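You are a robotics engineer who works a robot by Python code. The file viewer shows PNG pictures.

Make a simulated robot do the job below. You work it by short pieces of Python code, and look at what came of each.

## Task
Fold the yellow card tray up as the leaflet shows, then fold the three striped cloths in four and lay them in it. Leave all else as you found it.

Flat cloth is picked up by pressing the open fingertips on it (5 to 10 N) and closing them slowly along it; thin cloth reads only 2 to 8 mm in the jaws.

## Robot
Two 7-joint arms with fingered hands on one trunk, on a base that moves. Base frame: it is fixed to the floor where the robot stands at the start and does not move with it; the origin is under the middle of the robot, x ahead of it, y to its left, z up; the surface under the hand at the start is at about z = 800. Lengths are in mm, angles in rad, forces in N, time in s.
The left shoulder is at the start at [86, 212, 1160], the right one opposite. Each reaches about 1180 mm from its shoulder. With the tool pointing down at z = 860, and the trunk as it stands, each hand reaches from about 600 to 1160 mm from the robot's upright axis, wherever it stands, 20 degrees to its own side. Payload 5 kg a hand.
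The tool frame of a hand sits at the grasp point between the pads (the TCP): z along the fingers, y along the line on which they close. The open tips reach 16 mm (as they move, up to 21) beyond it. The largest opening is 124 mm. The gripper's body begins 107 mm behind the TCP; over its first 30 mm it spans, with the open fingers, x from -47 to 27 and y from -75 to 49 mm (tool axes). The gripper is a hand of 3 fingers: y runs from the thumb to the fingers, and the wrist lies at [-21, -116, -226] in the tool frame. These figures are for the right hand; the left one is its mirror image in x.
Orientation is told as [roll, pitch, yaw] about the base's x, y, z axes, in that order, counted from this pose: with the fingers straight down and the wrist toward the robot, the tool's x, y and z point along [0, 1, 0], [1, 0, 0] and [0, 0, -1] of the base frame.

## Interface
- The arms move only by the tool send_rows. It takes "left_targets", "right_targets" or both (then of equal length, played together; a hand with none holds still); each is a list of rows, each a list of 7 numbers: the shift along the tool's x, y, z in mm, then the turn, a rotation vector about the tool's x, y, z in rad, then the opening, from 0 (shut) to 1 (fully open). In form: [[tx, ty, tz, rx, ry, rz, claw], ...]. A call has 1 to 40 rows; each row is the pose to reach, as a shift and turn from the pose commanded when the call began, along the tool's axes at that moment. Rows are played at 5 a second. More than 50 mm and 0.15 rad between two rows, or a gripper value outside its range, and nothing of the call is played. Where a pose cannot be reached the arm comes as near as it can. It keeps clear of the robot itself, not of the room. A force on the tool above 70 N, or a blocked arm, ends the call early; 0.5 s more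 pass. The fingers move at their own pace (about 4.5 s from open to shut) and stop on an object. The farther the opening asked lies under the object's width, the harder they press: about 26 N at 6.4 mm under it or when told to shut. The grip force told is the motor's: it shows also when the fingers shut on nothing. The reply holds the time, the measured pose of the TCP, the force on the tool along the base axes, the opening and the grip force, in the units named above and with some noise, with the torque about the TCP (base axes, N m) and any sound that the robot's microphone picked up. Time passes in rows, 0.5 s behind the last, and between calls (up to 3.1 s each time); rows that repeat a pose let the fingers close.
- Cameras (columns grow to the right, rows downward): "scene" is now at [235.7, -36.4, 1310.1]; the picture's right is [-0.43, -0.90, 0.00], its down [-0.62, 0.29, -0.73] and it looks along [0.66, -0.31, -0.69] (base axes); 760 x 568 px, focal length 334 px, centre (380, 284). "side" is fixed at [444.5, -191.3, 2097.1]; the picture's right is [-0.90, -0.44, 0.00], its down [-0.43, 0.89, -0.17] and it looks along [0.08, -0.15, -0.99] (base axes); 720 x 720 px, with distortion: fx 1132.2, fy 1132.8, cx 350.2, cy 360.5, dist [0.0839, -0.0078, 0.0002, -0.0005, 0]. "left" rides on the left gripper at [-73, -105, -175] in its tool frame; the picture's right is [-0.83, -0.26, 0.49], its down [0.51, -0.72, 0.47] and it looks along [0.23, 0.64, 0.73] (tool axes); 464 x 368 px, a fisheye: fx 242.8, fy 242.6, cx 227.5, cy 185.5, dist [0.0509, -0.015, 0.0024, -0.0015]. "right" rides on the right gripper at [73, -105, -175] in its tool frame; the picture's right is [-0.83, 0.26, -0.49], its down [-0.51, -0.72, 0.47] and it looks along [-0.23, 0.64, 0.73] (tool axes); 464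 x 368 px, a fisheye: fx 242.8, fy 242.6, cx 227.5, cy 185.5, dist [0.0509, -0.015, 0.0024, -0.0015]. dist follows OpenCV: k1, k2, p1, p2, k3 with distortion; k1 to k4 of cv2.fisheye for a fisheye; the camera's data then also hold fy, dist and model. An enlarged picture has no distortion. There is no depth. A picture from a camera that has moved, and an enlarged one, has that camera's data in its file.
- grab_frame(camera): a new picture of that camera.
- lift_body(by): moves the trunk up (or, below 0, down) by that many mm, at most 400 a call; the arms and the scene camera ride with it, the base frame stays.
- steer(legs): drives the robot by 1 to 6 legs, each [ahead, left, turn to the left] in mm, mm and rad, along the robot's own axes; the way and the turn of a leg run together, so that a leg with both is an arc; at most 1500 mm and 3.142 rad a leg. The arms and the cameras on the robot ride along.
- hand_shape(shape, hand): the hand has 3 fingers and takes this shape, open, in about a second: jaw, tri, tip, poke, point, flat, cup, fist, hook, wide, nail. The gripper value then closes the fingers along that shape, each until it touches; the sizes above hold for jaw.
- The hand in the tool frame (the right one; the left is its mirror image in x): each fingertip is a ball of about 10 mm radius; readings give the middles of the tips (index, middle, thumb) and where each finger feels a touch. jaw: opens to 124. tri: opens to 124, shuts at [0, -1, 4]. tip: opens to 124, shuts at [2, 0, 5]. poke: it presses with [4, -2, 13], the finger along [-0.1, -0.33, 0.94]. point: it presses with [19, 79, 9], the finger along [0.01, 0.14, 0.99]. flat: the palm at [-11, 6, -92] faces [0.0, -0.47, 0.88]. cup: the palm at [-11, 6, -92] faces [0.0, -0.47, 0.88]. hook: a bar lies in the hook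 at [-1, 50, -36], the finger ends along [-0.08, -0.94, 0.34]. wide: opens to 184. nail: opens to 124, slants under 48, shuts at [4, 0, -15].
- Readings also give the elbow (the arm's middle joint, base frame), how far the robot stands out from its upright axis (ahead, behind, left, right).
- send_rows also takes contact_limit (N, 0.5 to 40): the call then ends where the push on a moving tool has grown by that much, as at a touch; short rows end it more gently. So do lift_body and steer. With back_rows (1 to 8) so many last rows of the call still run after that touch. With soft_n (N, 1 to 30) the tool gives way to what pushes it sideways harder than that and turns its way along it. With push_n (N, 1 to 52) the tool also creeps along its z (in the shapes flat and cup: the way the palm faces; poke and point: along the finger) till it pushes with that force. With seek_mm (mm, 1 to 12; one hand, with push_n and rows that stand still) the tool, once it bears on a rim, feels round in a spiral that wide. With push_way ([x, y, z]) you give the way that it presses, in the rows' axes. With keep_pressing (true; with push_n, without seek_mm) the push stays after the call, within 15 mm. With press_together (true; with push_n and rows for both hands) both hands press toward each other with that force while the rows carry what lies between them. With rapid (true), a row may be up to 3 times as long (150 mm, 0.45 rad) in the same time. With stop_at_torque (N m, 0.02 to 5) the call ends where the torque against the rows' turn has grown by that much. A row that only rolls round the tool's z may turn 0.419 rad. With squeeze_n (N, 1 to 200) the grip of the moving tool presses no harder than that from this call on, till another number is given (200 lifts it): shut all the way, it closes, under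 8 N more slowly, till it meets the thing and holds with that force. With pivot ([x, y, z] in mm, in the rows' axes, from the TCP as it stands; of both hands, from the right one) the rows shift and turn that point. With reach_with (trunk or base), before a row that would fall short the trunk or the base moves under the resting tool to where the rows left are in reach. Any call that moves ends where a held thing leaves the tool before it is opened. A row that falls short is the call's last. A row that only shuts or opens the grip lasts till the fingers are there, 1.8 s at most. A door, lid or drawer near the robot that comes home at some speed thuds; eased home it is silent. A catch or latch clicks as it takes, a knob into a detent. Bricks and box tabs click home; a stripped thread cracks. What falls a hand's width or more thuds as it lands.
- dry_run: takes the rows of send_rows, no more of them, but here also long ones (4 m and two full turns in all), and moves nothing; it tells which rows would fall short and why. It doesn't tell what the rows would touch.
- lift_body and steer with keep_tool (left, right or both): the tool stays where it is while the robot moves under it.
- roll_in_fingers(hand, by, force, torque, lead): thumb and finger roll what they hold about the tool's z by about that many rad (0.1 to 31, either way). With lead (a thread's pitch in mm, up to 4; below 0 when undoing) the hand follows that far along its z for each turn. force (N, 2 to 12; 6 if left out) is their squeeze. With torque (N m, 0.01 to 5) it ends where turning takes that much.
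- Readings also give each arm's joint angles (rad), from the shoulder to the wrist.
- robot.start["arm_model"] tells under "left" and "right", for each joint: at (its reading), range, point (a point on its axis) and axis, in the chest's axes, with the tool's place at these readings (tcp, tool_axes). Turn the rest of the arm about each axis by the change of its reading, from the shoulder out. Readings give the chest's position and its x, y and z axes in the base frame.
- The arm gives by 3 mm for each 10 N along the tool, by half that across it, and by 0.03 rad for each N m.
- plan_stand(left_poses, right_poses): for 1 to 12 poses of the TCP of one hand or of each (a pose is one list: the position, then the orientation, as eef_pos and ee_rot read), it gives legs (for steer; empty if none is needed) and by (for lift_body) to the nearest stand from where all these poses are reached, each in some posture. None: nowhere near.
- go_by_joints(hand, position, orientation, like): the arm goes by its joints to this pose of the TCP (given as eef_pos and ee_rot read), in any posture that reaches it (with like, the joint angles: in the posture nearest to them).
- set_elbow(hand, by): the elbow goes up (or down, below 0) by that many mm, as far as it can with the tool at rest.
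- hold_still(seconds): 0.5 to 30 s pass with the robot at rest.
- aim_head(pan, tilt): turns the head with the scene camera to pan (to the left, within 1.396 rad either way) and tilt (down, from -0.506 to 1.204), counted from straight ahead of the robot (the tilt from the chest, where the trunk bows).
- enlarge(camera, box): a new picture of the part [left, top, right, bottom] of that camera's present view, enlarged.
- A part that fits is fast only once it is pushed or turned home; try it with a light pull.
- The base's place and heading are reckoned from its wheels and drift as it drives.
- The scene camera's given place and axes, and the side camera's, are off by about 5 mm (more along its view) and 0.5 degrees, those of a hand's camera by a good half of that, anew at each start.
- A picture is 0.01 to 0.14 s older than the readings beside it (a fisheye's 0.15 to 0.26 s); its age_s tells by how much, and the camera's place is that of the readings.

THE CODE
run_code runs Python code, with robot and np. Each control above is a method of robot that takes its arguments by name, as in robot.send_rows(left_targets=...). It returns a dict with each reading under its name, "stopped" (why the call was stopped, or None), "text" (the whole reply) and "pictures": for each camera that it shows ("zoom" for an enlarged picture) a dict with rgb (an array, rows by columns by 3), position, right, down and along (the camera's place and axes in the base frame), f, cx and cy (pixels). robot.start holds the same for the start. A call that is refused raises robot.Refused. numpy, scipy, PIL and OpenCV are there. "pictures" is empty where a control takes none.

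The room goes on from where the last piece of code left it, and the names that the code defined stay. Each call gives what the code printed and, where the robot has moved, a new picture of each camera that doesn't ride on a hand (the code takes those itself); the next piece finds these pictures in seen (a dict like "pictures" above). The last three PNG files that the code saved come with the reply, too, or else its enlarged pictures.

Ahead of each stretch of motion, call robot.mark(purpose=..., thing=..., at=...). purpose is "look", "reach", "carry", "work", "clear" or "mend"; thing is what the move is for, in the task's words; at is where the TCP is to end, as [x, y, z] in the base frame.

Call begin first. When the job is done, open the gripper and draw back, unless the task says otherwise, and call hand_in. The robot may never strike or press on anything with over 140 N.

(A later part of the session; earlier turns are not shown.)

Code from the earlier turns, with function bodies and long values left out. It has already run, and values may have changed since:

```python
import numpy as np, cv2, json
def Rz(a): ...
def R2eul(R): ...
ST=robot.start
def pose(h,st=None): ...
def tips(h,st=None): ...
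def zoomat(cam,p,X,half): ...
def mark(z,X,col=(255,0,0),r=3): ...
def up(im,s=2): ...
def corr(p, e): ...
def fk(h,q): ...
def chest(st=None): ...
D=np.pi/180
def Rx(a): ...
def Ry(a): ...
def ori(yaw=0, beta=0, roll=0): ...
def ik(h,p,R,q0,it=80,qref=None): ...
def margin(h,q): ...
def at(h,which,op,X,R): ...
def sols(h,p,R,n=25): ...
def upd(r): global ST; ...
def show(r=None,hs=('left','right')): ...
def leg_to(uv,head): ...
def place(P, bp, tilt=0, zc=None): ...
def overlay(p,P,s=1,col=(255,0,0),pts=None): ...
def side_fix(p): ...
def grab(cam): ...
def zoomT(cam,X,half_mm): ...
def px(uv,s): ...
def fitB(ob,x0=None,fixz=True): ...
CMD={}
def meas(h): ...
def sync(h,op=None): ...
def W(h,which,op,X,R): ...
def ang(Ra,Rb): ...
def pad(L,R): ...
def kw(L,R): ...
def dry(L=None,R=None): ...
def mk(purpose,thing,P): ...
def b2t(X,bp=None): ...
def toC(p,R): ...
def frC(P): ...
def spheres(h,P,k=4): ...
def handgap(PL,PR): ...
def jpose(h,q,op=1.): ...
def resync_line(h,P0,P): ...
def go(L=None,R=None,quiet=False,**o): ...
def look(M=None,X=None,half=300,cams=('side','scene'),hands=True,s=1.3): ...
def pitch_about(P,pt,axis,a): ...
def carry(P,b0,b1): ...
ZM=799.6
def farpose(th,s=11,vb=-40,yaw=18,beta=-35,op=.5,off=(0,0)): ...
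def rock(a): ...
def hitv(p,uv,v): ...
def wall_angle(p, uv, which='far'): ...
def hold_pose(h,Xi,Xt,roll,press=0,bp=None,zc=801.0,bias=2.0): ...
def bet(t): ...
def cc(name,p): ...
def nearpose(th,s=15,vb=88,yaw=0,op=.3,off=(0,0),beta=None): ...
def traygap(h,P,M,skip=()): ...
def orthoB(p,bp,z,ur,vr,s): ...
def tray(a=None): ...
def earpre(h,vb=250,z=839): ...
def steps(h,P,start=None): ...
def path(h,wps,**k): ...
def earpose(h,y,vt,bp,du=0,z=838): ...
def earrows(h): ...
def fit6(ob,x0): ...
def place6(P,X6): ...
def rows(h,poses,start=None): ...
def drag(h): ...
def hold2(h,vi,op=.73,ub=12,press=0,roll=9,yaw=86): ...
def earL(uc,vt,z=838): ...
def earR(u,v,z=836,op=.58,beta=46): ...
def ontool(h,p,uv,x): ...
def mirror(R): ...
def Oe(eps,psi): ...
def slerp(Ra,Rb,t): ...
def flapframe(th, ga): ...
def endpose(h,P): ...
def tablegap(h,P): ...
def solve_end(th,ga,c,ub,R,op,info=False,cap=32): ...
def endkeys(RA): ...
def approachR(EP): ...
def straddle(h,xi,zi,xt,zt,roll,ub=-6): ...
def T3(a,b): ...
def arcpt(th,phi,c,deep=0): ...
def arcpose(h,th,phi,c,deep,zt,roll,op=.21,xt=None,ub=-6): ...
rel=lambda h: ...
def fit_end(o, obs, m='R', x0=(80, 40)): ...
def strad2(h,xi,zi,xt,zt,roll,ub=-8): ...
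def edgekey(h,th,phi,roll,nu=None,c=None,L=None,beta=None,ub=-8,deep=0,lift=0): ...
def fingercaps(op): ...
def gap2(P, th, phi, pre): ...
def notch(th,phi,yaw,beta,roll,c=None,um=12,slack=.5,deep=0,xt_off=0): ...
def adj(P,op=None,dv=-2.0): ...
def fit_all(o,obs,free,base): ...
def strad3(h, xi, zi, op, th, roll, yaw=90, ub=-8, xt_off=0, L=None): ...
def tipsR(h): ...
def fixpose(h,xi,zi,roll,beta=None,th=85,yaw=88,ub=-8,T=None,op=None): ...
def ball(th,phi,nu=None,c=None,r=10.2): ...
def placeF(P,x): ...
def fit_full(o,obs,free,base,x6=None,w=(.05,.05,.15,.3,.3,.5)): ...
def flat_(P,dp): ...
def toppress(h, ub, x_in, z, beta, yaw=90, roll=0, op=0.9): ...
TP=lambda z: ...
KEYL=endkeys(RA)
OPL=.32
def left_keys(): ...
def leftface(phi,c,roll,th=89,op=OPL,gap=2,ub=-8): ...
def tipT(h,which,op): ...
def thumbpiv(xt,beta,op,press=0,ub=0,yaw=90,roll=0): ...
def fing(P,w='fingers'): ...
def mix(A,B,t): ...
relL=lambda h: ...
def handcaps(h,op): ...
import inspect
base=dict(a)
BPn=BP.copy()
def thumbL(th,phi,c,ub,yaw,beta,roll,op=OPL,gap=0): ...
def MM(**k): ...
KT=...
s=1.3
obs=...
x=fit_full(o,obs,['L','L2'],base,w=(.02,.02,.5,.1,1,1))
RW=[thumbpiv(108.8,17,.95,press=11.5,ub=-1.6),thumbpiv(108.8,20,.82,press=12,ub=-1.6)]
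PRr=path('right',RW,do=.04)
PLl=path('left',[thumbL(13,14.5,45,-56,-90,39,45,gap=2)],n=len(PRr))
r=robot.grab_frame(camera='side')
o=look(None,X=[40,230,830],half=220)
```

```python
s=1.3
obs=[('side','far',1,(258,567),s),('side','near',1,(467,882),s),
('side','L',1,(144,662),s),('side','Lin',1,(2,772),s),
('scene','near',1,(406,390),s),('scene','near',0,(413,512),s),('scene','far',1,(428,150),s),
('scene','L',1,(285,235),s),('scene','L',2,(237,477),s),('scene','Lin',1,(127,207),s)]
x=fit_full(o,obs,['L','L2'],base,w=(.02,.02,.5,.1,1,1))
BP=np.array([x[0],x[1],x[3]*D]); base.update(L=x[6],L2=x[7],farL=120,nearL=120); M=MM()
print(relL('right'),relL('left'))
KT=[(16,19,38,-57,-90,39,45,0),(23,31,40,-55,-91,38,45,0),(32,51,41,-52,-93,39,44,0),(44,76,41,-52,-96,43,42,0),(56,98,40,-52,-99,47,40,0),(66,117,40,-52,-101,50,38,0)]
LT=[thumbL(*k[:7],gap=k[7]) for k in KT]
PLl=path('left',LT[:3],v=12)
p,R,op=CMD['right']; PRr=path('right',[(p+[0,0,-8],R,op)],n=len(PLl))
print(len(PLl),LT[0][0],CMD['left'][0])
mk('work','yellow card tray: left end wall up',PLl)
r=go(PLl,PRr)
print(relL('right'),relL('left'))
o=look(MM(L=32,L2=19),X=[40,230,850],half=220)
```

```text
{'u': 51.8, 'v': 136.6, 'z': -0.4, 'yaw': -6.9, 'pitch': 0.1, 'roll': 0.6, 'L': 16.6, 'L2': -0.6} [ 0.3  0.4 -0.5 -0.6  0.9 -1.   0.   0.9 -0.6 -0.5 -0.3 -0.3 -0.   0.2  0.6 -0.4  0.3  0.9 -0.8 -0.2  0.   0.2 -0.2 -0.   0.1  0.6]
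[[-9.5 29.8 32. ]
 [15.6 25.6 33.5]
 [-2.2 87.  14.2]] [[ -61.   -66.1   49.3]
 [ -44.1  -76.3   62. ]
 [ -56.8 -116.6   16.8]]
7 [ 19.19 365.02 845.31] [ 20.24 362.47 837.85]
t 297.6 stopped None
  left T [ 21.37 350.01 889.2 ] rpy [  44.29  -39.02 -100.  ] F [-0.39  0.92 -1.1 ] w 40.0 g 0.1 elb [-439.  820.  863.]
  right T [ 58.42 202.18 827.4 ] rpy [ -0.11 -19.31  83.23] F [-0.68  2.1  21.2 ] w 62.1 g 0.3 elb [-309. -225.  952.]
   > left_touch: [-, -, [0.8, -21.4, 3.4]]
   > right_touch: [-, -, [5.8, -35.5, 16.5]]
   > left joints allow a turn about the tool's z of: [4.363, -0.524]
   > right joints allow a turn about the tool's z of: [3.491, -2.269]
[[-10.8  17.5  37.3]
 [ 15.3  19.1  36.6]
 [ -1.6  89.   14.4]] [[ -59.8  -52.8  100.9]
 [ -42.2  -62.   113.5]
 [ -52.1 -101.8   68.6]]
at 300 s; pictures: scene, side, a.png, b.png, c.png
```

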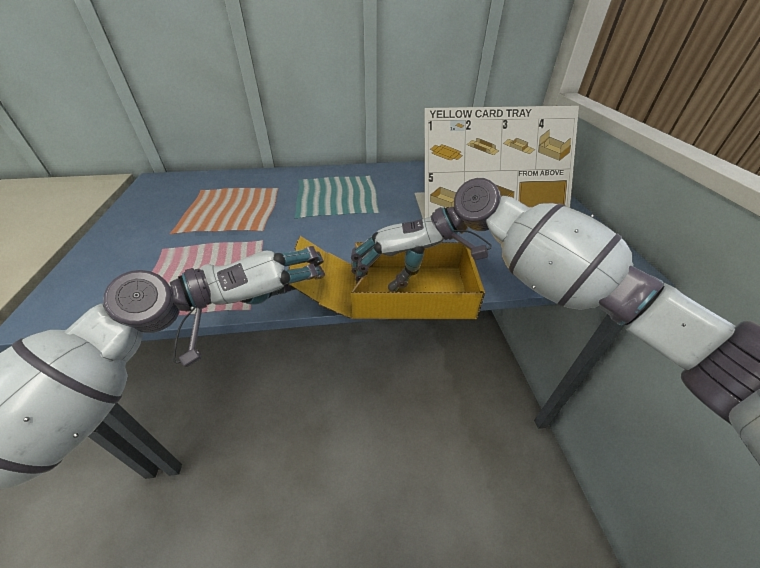

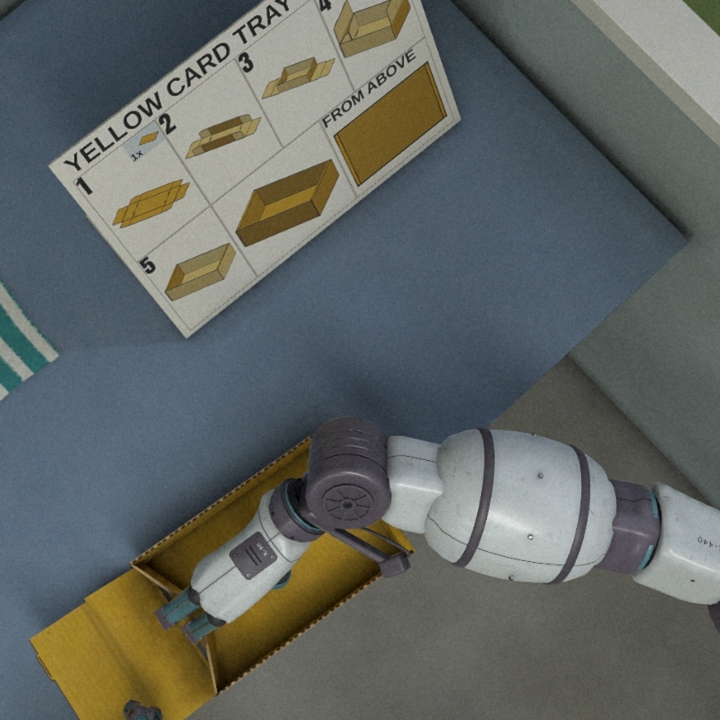

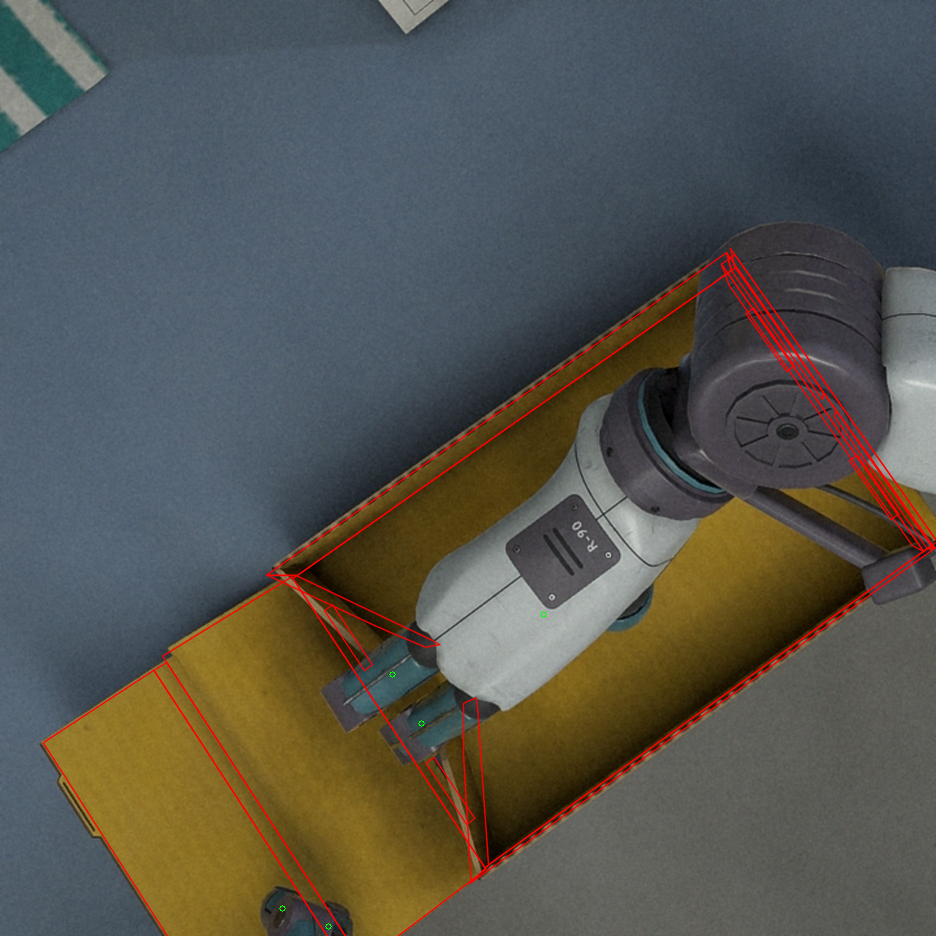

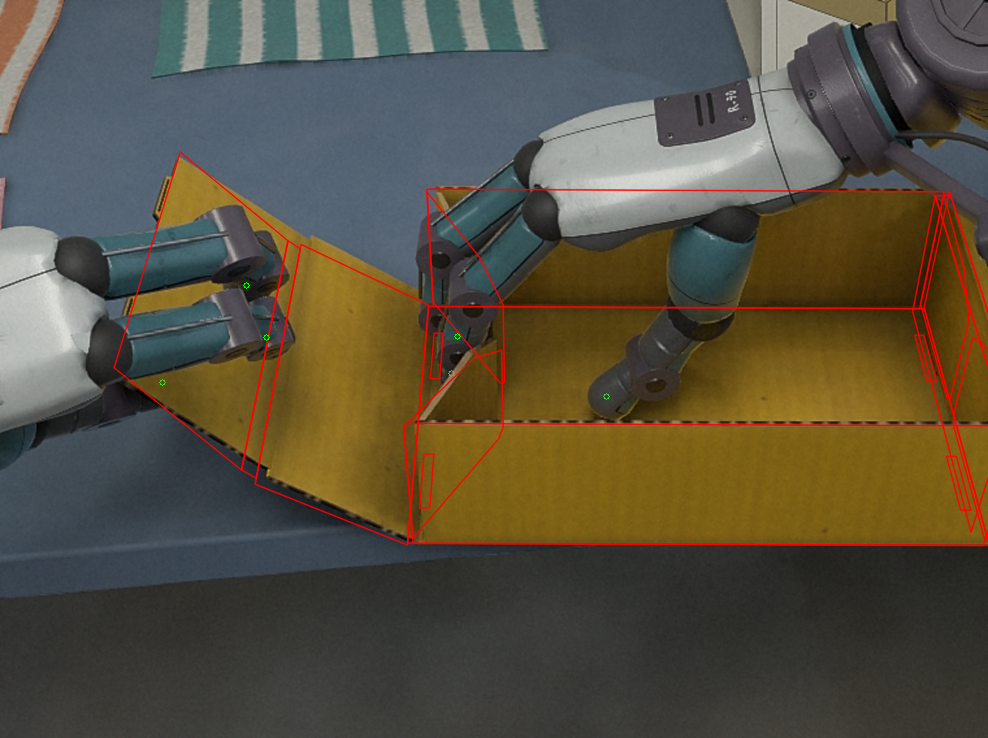

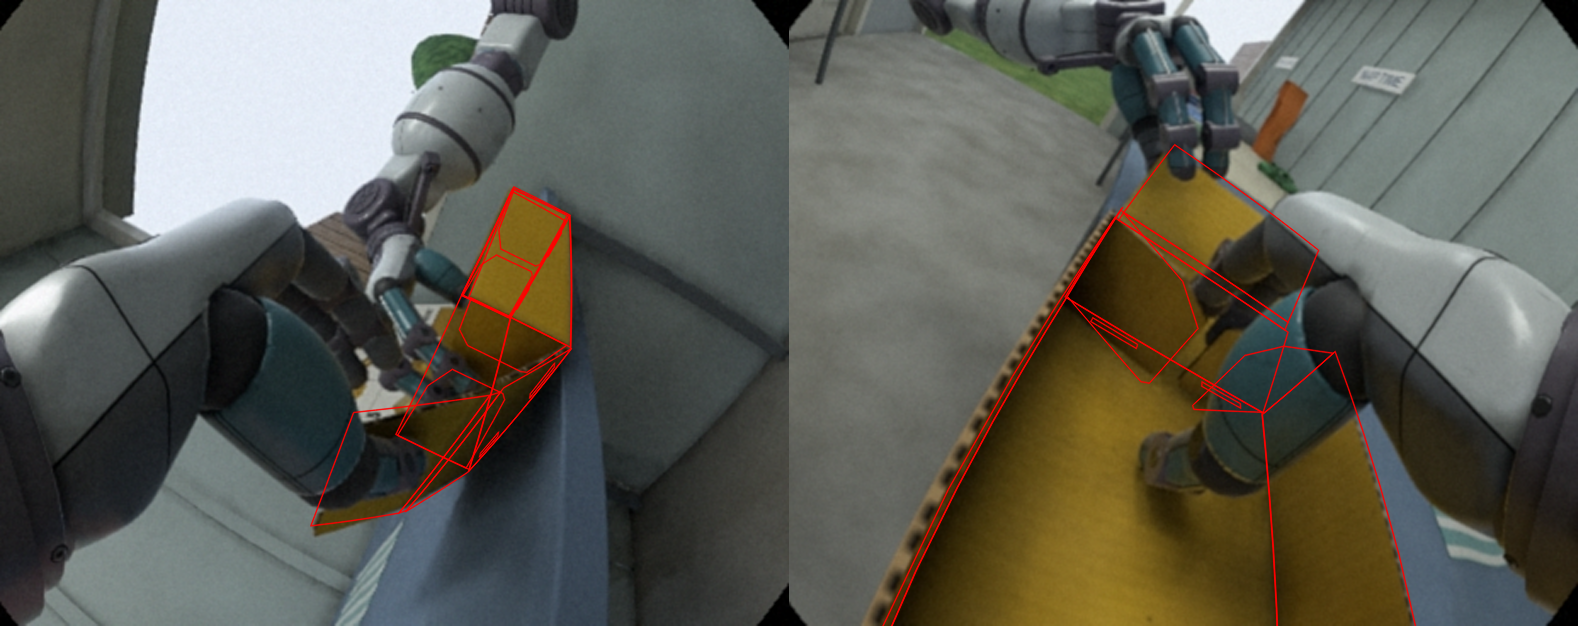

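```python
BP=np.array([51.8,132.8,-6.9*D])
KT2=[(44,74,41,-52,-96,43,42,0),(56,96,40,-52,-99,47,40,0),(66,114,38,-52,-101,50,38,0),(72,124,37,-52,-101,52,37,0)]
LT2=[thumbL(*k[:7],gap=k[7]) for k in KT2]
p,R=meas('right'); RH=(p,R,.5)
for k,P in zip(KT2,LT2): print(handgap(P,RH),traygap('right',RH,MM(L=k[0],L2=k[1]-k[0]),skip=('floor','farL','nearL')))
PLl=path('left',LT2,v=14)
print(len(PLl))
mk('work','yellow card tray: left end wall up',PLl)
r=go(PLl,None)
print(relL('right'),relL('left'))
o=look(MM(L=72,L2=52,farL=105,nearL=105),X=[40,230,850],half=220)
```

```text
(np.float64(66.7), 'index2', 'index0') (27.8, 'middle2', 'L')
(np.float64(62.8), 'middle2', 'index0') (24.3, 'middle2', 'L')
(np.float64(48.0), 'thumb3', 'index0') (14.7, 'middle0', 'Lin')
(np.float64(39.2), 'thumb3', 'index0') (3.5, 'middle0', 'Lin')
10
t 302.2 stopped None
  left T [  8.94 262.27 940.1 ] rpy [  37.13  -51.68 -107.96] F [0.38 1.9  0.6 ] w 40.3 g 0.0 elb [-382.  751.  838.]
  right T [ 58.33 202.14 827.9 ] rpy [ -0.11 -19.6   83.12] F [-1.3  -1.53 20.3 ] w 64.7 g 0.2 elb [-310. -225.  951.]
   > left_touch: [-, -, [-4.0, -29.8, 12.6]]
   > right_touch: [[14.3, 42.9, -18.6], [-16.6, 68.4, -4.1], [6.0, -36.4, 16.5]]
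   > left joints allow a turn about the tool's z of: [2.618, -1.571]
[[-9.9 12.5 38. ]
 [13.7 14.5 37.3]
 [-2.8 87.8 14.1]] [[-66.2  27.7 157.8]
 [-45.5  20.6 166.4]
 [-51.7 -11.8 114.5]]
at 304 s; pictures: scene, side, a.png, b.png, c.png
```

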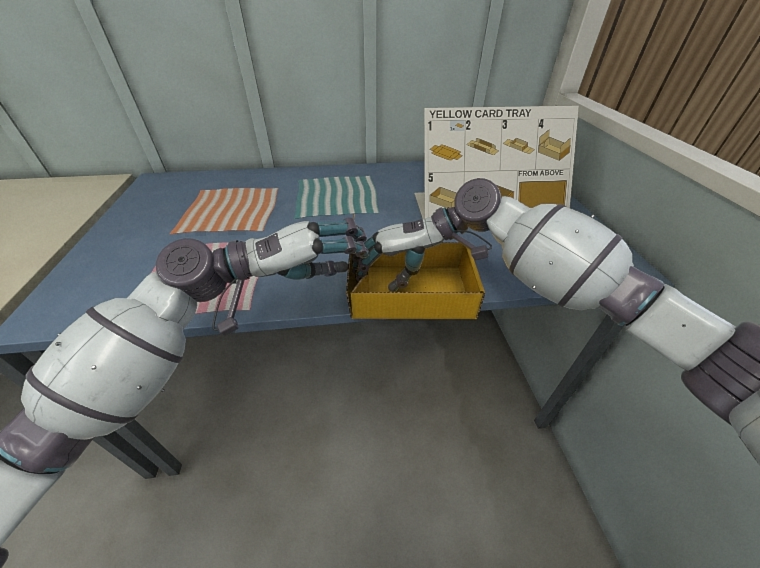

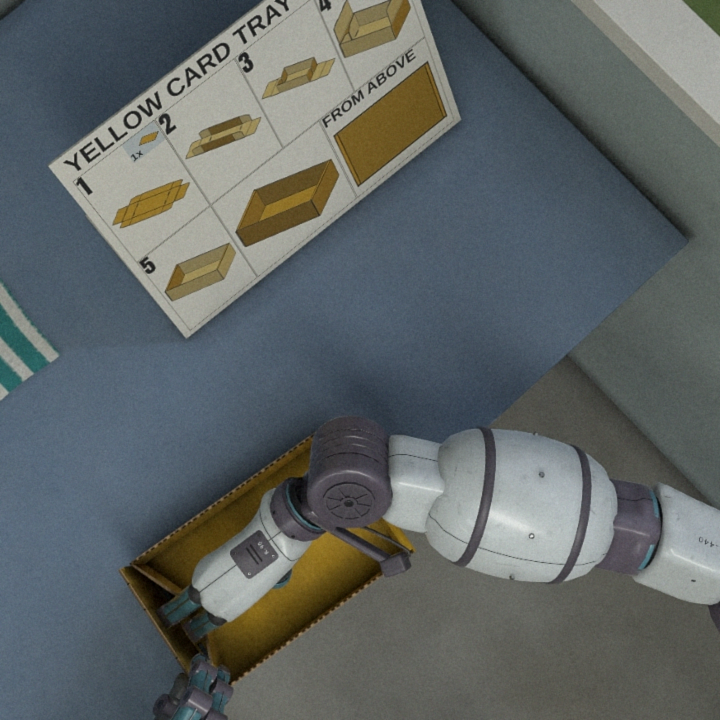

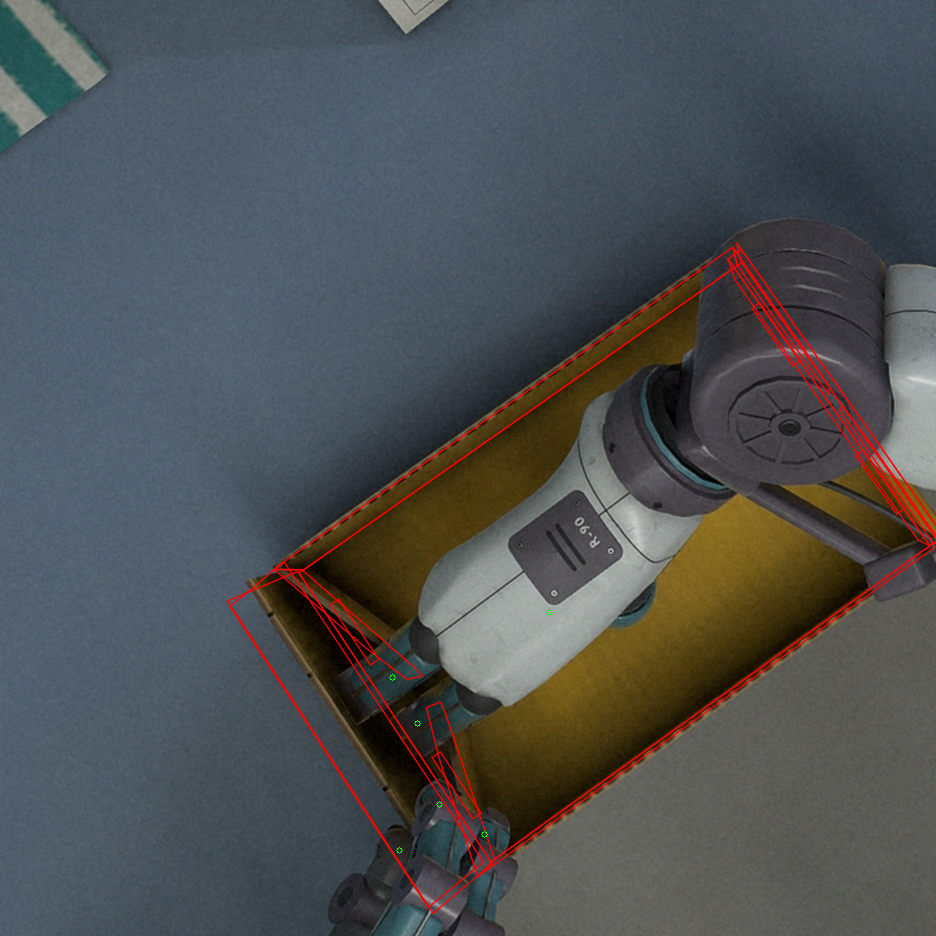

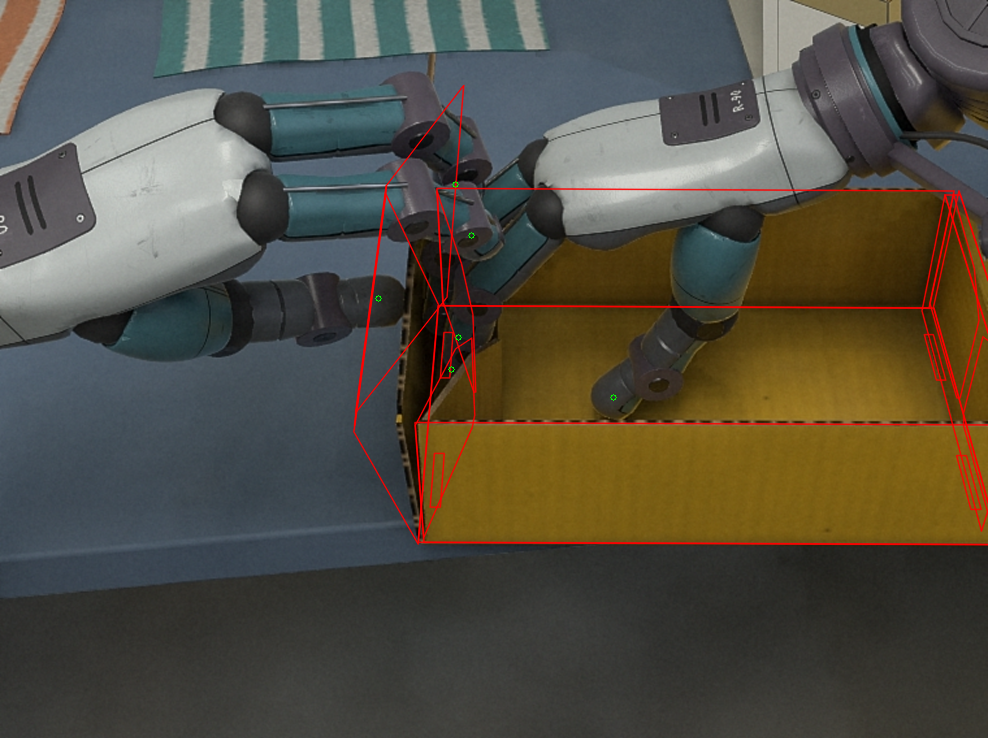

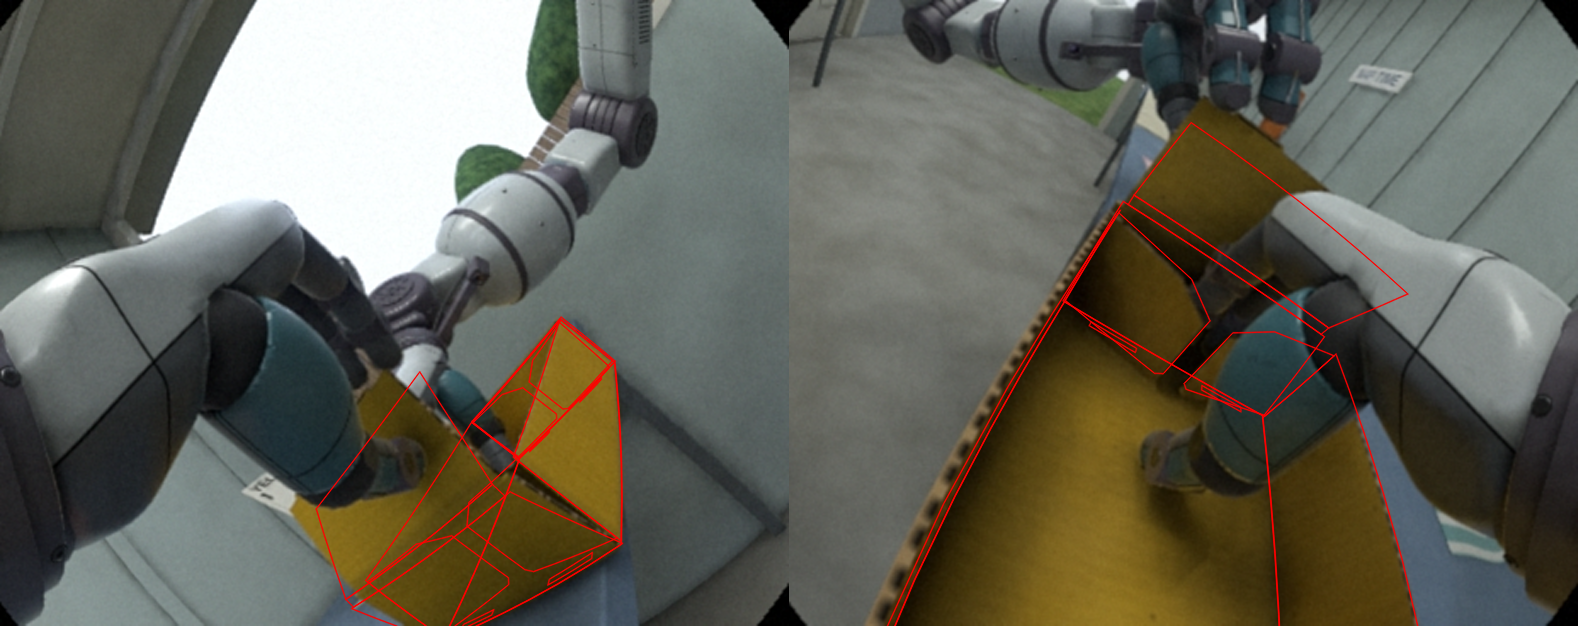

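```python
back=[(66,84,40,-54,-99,47,40,0),(52,66,40,-56,-95,42,42,0),(41,52,40,-62,-92,39,42,1),(35,44,40,-88,-90,37,41,6),(35,44,38,-112,-90,36,40,14)]
LB=[thumbL(*k[:7],gap=k[7]) for k in back]
Mr=MM(L=41,L2=11,farL=89,nearL=89)
PLl=path('left',LB,v=16)
print(len(PLl)); 
for P in PLl[-8:]: print(P[0],traygap('left',P,Mr),tablegap('left',P))
p,R,op=CMD['right']; dv=Rz(BP[2])@np.array([0,1.,0])
HR=hold2('right',-9,op=.3,ub=12,press=8,roll=9,yaw=86)
HRup=(HR[0]+[0,0,45],HR[1],.3)
RW=[(p+dv*6+[0,0,13],R,op),(p+dv*14+[0,0,19],R,op),(p+dv*20+[0,0,24],R,op),(p+dv*20+[0,0,45],R,op),(p+dv*12+[0,0,78],R,.75),(p-dv*45+[0,0,80],slerp(R,HR[1],.4),.55),HRup,(HR[0]+[0,0,12],HR[1],.3),HR]
PRr=RW[:1]+[mix(RW[0],RW[1],.5),RW[1],mix(RW[1],RW[2],.5),RW[2]]+path('right',RW[3:],start=RW[2],do=.044,v=24)
print(len(PRr))
for P in PRr: print(fing(P,'index'),fing(P,'thumb'),round(P[2],2),traygap('right',P,Mr,skip=('floor',)))
```

```text
12
[ 13.64 317.25 922.05] (-12.1, 'thumb2', 'Lin') (90.7, 'thumb3')
[ 13.4  328.03 911.77] (-11.0, 'thumb3', 'Lin') (81.1, 'thumb3')
[ 11.58 337.76 900.81] (-2.4, 'thumb3', 'Lin') (70.7, 'thumb3')
[  5.68 345.33 892.24] (8.3, 'thumb3', 'Lin') (62.6, 'thumb3')
[ -7.12 351.52 885.07] (16.9, 'thumb3', 'Lin') (55.7, 'thumb3')
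[-19.78 356.26 879.66] (16.5, 'middle2', 'Lin') (52.3, 'thumb3')
[-30.32 359.18 876.35] (17.9, 'middle2', 'Lin') (52.7, 'thumb3')
[-36.02 360.36 875.03] (20.7, 'middle2', 'Lin') (54.0, 'thumb3')
22
[-10.2  -4.4  44.7] [ -1.2 109.7   4.4] 0.82 (-10.0, 'index2', 'nearL')
[-10.2  -8.4  47.7] [ -1.2 105.7   7.4] 0.82 (-6.0, 'index2', 'nearL')
[-10.2 -12.4  50.7] [ -1.2 101.7  10.4] 0.82 (-1.6, 'index1', 'nearL')
[-10.2 -15.4  53.2] [-1.2 98.7 12.9] 0.82 (1.9, 'index1', 'nearL')
[-10.2 -18.4  55.7] [-1.2 95.7 15.4] 0.82 (5.5, 'index1', 'nearL')
[-10.2 -18.4  65.1] [-1.2 95.7 24.8] 0.82 (9.6, 'index2', 'nearL')
[-10.2 -18.   82.6] [-1.2 95.8 42.4] 0.82 (17.3, 'middle2', 'farL')
[-10.2 -10.4 104.8] [-1.2 98.1 66.6] 0.77 (30.6, 'middle2', 'farL')
[-10.2  -0.7 107.8] [ -1.4 102.8  71.8] 0.73 (31.5, 'middle2', 'farL')
[-10.4  12.1 106.3] [ -1.8 111.5  74.4] 0.68 (31.5, 'middle2', 'farL')
[-10.5  27.  104.1] [ -2.4 122.7  77.1] 0.64 (35.9, 'middle2', 'farL')
[-10.2  42.8 101.6] [ -2.7 134.6  79.9] 0.6 (44.7, 'middle2', 'farL')
[-9.2 57.7 99.3] [ -2.2 145.4  82.2] 0.56 (55.5, 'middle2', 'farL')
[-6.9 72.1 96.1] [ -0.4 155.   83.4] 0.51 (58.5, 'middle2', 'far')
[-2.9 88.6 90.3] [  2.9 165.6  82.2] 0.46 (53.0, 'middle2', 'far')
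[  1.9 105.4  82.3] [  7.1 176.   78.6] 0.4 (46.5, 'middle2', 'far')
[  6.5 120.4  72.8] [ 11.3 185.1  72.6] 0.36 (40.5, 'middle1', 'far')
[ 10.2 131.5  62.2] [ 14.7 191.8  64.2] 0.32 (33.0, 'thumb2', 'Rtop')
[ 11.9 136.8  50.8] [ 16.3 194.9  53.8] 0.3 (27.3, 'thumb2', 'Rin')
[ 12. 137.  32.] [ 16.4 195.   35.1] 0.3 (22.3, 'thumb1', 'Rin')
[ 12.  137.   12.5] [ 16.4 195.   15.6] 0.3 (13.3, 'thumb1', 'Rtop')
[ 12.  137.    3.4] [ 16.4 195.    6.4] 0.3 (12.6, 'thumb1', 'Rin')
at 304 s; pictures: none, as the robot has not moved
```

```python
def fkey(th,ga,c,ub,i,gap=0,info=True):
    p,R,op=solve_end(th,ga,c,ub,KEYL[i][4],OPL,info=info,cap=50); n=flapframe(th,ga)[2]
    return endpose('left',(p+n*gap,R,op))
K0=fkey(38,8,32,-48,4,gap=8)
du=Rz(BP[2])@np.array([1.,0,0])
K0o=(K0[0]-du*52,K0[1],OPL)
mid=mix(LB[-1],K0o,.5); mid=(mid[0]-du*10,mid[1],OPL)
PLl=path('left',LB,v=16); 
PL2=path('left',[mid,K0o],start=PLl[-1],v=12)
for P in PL2: print(P[0],traygap('left',P,Mr),traygap('left',P,MM(L=34,L2=5)),tablegap('left',P))
LL=PLl+PL2; RR=[CMD['right']]*9+PRr
print(len(LL),len(RR))
dry(LL,RR)
```

```text
38   8 off 50 middle0 u -68 c 73 g -3 | tips c 24 40 u -57 -39 | thumb u -50 gap 91 r 135 z 801
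[-36.42 363.74 872.09] (18.4, 'middle2', 'Lin') (31.7, 'thumb3', 'Lin') (51.7, 'thumb3')
[-36.98 370.23 866.41] (15.4, 'middle2', 'Lin') (26.2, 'middle2', 'Lin') (47.1, 'thumb3')
[-37.37 378.35 859.18] (15.1, 'middle2', 'Lin') (20.3, 'middle2', 'Lin') (41.4, 'thumb3')
[-37.51 386.25 852.03] (18.6, 'middle2', 'Lin') (17.1, 'middle2', 'Lin') (36.1, 'thumb3')
[-37.51 393.9  844.96] (23.2, 'middle1', 'Lin') (17.5, 'middle2', 'Lin') (31.3, 'thumb3')
[-35.92 401.34 837.97] (25.3, 'middle1', 'Lin') (19.8, 'middle2', 'Lin') (25.8, 'thumb3')
[-32.12 408.58 831.04] (28.2, 'middle1', 'Lin') (19.9, 'middle1', 'Lin') (19.1, 'thumb3')
[-26.72 415.61 824.2 ] (32.3, 'middle1', 'Lin') (18.7, 'middle1', 'Lin') (11.7, 'thumb3')
[-21.81 420.94 818.91] (36.3, 'middle1', 'Lin') (19.8, 'middle1', 'Lin') (6.0, 'thumb3')
[-19.17 423.62 816.21] (38.3, 'middle1', 'Lin') (21.2, 'middle1', 'Lin') (3.4, 'thumb3')
22 31
dry: every row is in reach
left fingertips at the last pose, as now bent (base frame): [[541.0, 104.0, 826.0], [560.0, 103.0, 838.0], [572.0, 146.0, 795.0]]
right fingertips at the last pose, as now bent (base frame): [[522.0, -173.0, 802.0], [542.0, -184.0, 806.0], [489.0, -235.0, 807.0]]
at 304 s; pictures: scene, side
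```

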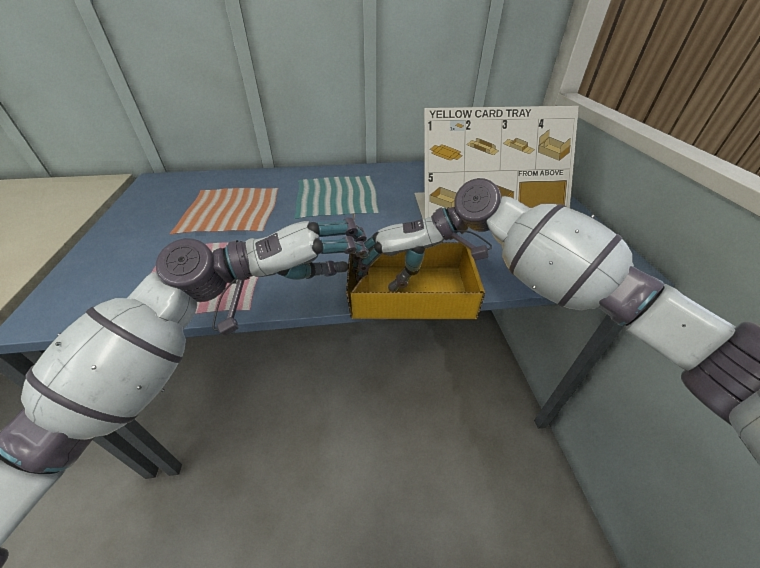

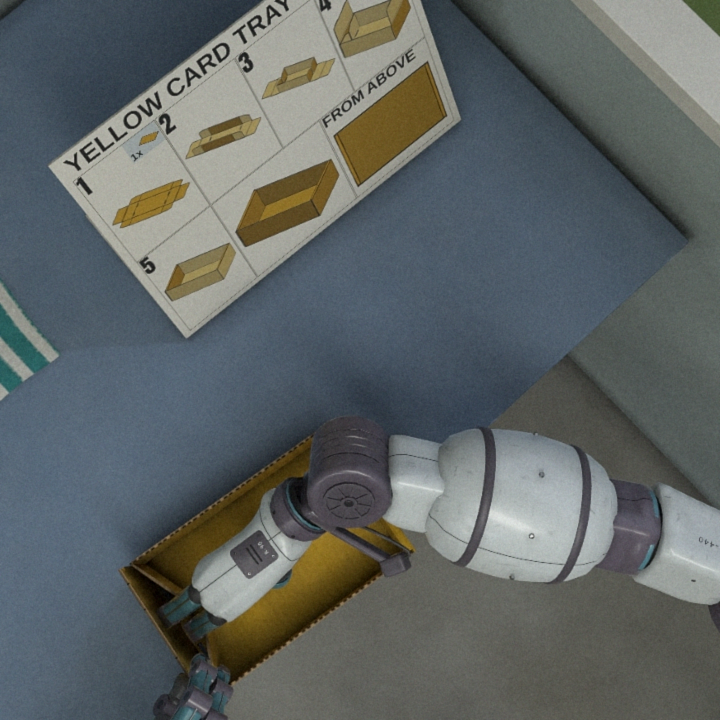

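```python
KF=[(38,8,58,-48,4,7),(52,16,54,-42,5,0),(66,26,48,-32,6,0),(80,36,42,-20,7,0),(89,50,37,-12,7,0)]
FK=[fkey(*k) for k in KF]
F=[leftface(157,34,-26,ub=-13),leftface(180,34,-21,ub=-10),leftface(200,38,-17),leftface(215,43,-13), strad3('left',*ball(89,228,c=48,r=10),OPL,89,-10,xt_off=3)]
for P in FK+F: print(P[0],R2eul(P[1])/D,tablegap('left',P),handgap(P,HR))
K0=FK[0]; K0o=(K0[0]-du*50,K0[1],OPL)
mid=mix(LB[-1],K0o,.5); mid=(mid[0]-du*8,mid[1],OPL)
PL2=path('left',[mid,K0o],start=PLl[-1],v=12)
for P in PL2+[mix(K0o,K0,.5),K0]: print(P[0],traygap('left',P,Mr),traygap('left',P,MM(L=34,L2=5)),tablegap('left',P))
```

```text
38   8 off 32 middle1 u -49 c 79 g -0 | tips c 50 66 u -57 -39 | thumb u -50 gap 70 r 158 z 833
 52  16 off 20 index1 u -63 c 70 g -0 | tips c 47 61 u -52 -32 | thumb u -45 gap 52 r 135 z 866
 66  26 off 15 index2 u -42 c 43 g -0 | tips c 43 53 u -42 -22 | thumb u -35 gap 36 r 109 z 880
 80  36 off 16 index2 u -31 c 40 g -0 | tips c 40 44 u -31 -10 | thumb u -23 gap 23 r 88 z 881
 89  50 off 16 index2 u -23 c 37 g -0 | tips c 37 37 u -23 -2 | thumb u -15 gap 10 r 74 z 873
index 29.809889696691954 102.68932276261947 beta 47.9 thumb [ -5.7 -14.1  61.4] op 0.32
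index 37.982793812327174 89.33826011507301 beta 34.2 thumb [ -2.3 -14.   59.1] op 0.32
index 44.30238188419756 74.68400729651822 beta 17.6 thumb [ -0.  -14.1  60.1] op 0.32
index 46.880959980808406 60.85680419139466 beta 4.0 thumb [  0.2 -13.2  59.8] op 0.32
index 45.99696827541999 47.427125993881354 beta 3.6 thumb [  0.4 -14.1  46.4] op 0.32
[ 32.99 421.73 848.11] [ 40.32 -35.92 -98.26] (19.3, 'thumb3') (np.float64(225.2), 'middle1', 'middle0')
[ 33.66 376.86 888.52] [ 35.45 -40.14 -98.07] (57.9, 'thumb3') (np.float64(189.6), 'index2', 'middle0')
[ 38.21 331.72 903.64] [ 31.57 -43.29 -97.59] (71.8, 'thumb3') (np.float64(152.4), 'index2', 'middle0')
[ 45.6  293.45 904.7 ] [ 29.12 -45.17 -97.14] (72.1, 'thumb3') (np.float64(116.7), 'index2', 'middle0')
[ 50.33 265.98 897.08] [ 29.12 -45.17 -97.14] (64.5, 'thumb3') (np.float64(88.0), 'index2', 'index0')
[ 59.53 258.51 886.03] [ 26.  -47.9 -96.9] (52.5, 'thumb3') (np.float64(76.5), 'index2', 'middle0')
[ 62.57 252.74 878.86] [ 21.   -34.25 -96.9 ] (50.2, 'thumb3') (np.float64(63.1), 'middle1', 'middle0')
[ 64.52 247.69 872.47] [ 17.   -17.57 -96.9 ] (51.2, 'thumb3') (np.float64(42.9), 'middle1', 'middle0')
[ 64.65 244.62 865.35] [ 13.    -3.98 -96.9 ] (50.9, 'thumb3') (np.float64(28.9), 'middle0', 'middle0')
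[ 65.1  245.39 851.74] [ 10.    -3.57 -96.9 ] (37.5, 'thumb3') (np.float64(23.6), 'middle0', 'middle0')
[-36.   364.43 873.48] (18.4, 'middle2', 'Lin') (31.2, 'thumb3', 'Lin') (52.7, 'thumb3')
[-35.81 372.24 870.49] (15.1, 'middle2', 'Lin') (27.2, 'middle2', 'Lin') (49.9, 'thumb3')
[-35.32 382.   866.71] (13.9, 'middle2', 'Lin') (21.4, 'middle2', 'Lin') (46.4, 'thumb3')
[-34.61 391.43 863.  ] (16.2, 'middle2', 'Lin') (17.2, 'middle2', 'Lin') (42.9, 'thumb3')
[-33.24 400.56 859.35] (19.9, 'middle2', 'Lin') (14.8, 'middle2', 'Lin') (39.0, 'thumb3')
[-29.64 409.41 855.75] (19.9, 'middle1', 'Lin') (13.0, 'middle2', 'Lin') (34.0, 'thumb3')
[-24.29 418.   852.21] (20.9, 'middle1', 'Lin') (12.1, 'middle2', 'Lin') (28.2, 'thumb3')
[-19.34 424.48 849.49] (23.0, 'middle1', 'Lin') (10.6, 'middle1', 'Lin') (23.5, 'thumb3')
[-16.65 427.74 848.11] (24.7, 'middle1', 'Lin') (9.3, 'middle1', 'Lin') (21.2, 'thumb3')
[  8.17 424.74 848.11] (15.0, 'middle1', 'Lin') (-4.6, 'middle1', 'Lin') (19.3, 'thumb3')
[ 32.99 421.73 848.11] (14.7, 'middle1', 'Lin') (-4.6, 'middle1', 'Lin') (19.3, 'thumb3')
at 304 s; pictures: none, as the robot has not moved
```

```python
LL=PLl+PL2; RR=[CMD['right']]*9+PRr
mk('reach','yellow card tray: floor hold clear of the left flap',RR)
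r=go(*pad(LL,RR))
print(relL('right'),relL('left'))
o=look(Mr,X=[40,230,850],half=260)
```

```text
t 306.9 stopped stopped in row 13 (right hand): the held thing left the tool; the commanded pose is now the measured one
  left T [-35.09 361.02 874.1 ] rpy [ 40.22 -35.98 -97.08] F [-0.09 -0.04 -0.5 ] w 40.3 g 0.1 elb [-473.  862.  894.]
  right T [ 60.46 217.52 837.7 ] rpy [  0.4  -19.6   82.95] F [-0.63 -0.05 -0.2 ] w 101.5 g 0.0 elb [-301. -219.  953.]
   > left joints allow a turn about the tool's z of: [4.189, -0.349]
   > right joints allow a turn about the tool's z of: [3.491, -2.443]
   > stopped in row 13 (right hand): the held thing left the tool; the commanded pose is now the measured one
[[ -9.6 -15.5  54. ]
 [ 14.1 -16.   53.6]
 [ -1.9 103.8  13.7]] [[-116.9  -60.1   84.5]
 [ -98.6  -68.7   96.5]
 [-110.3 -112.    54.3]]
at 307 s; pictures: scene, side, a.png, b.png, c.png
```

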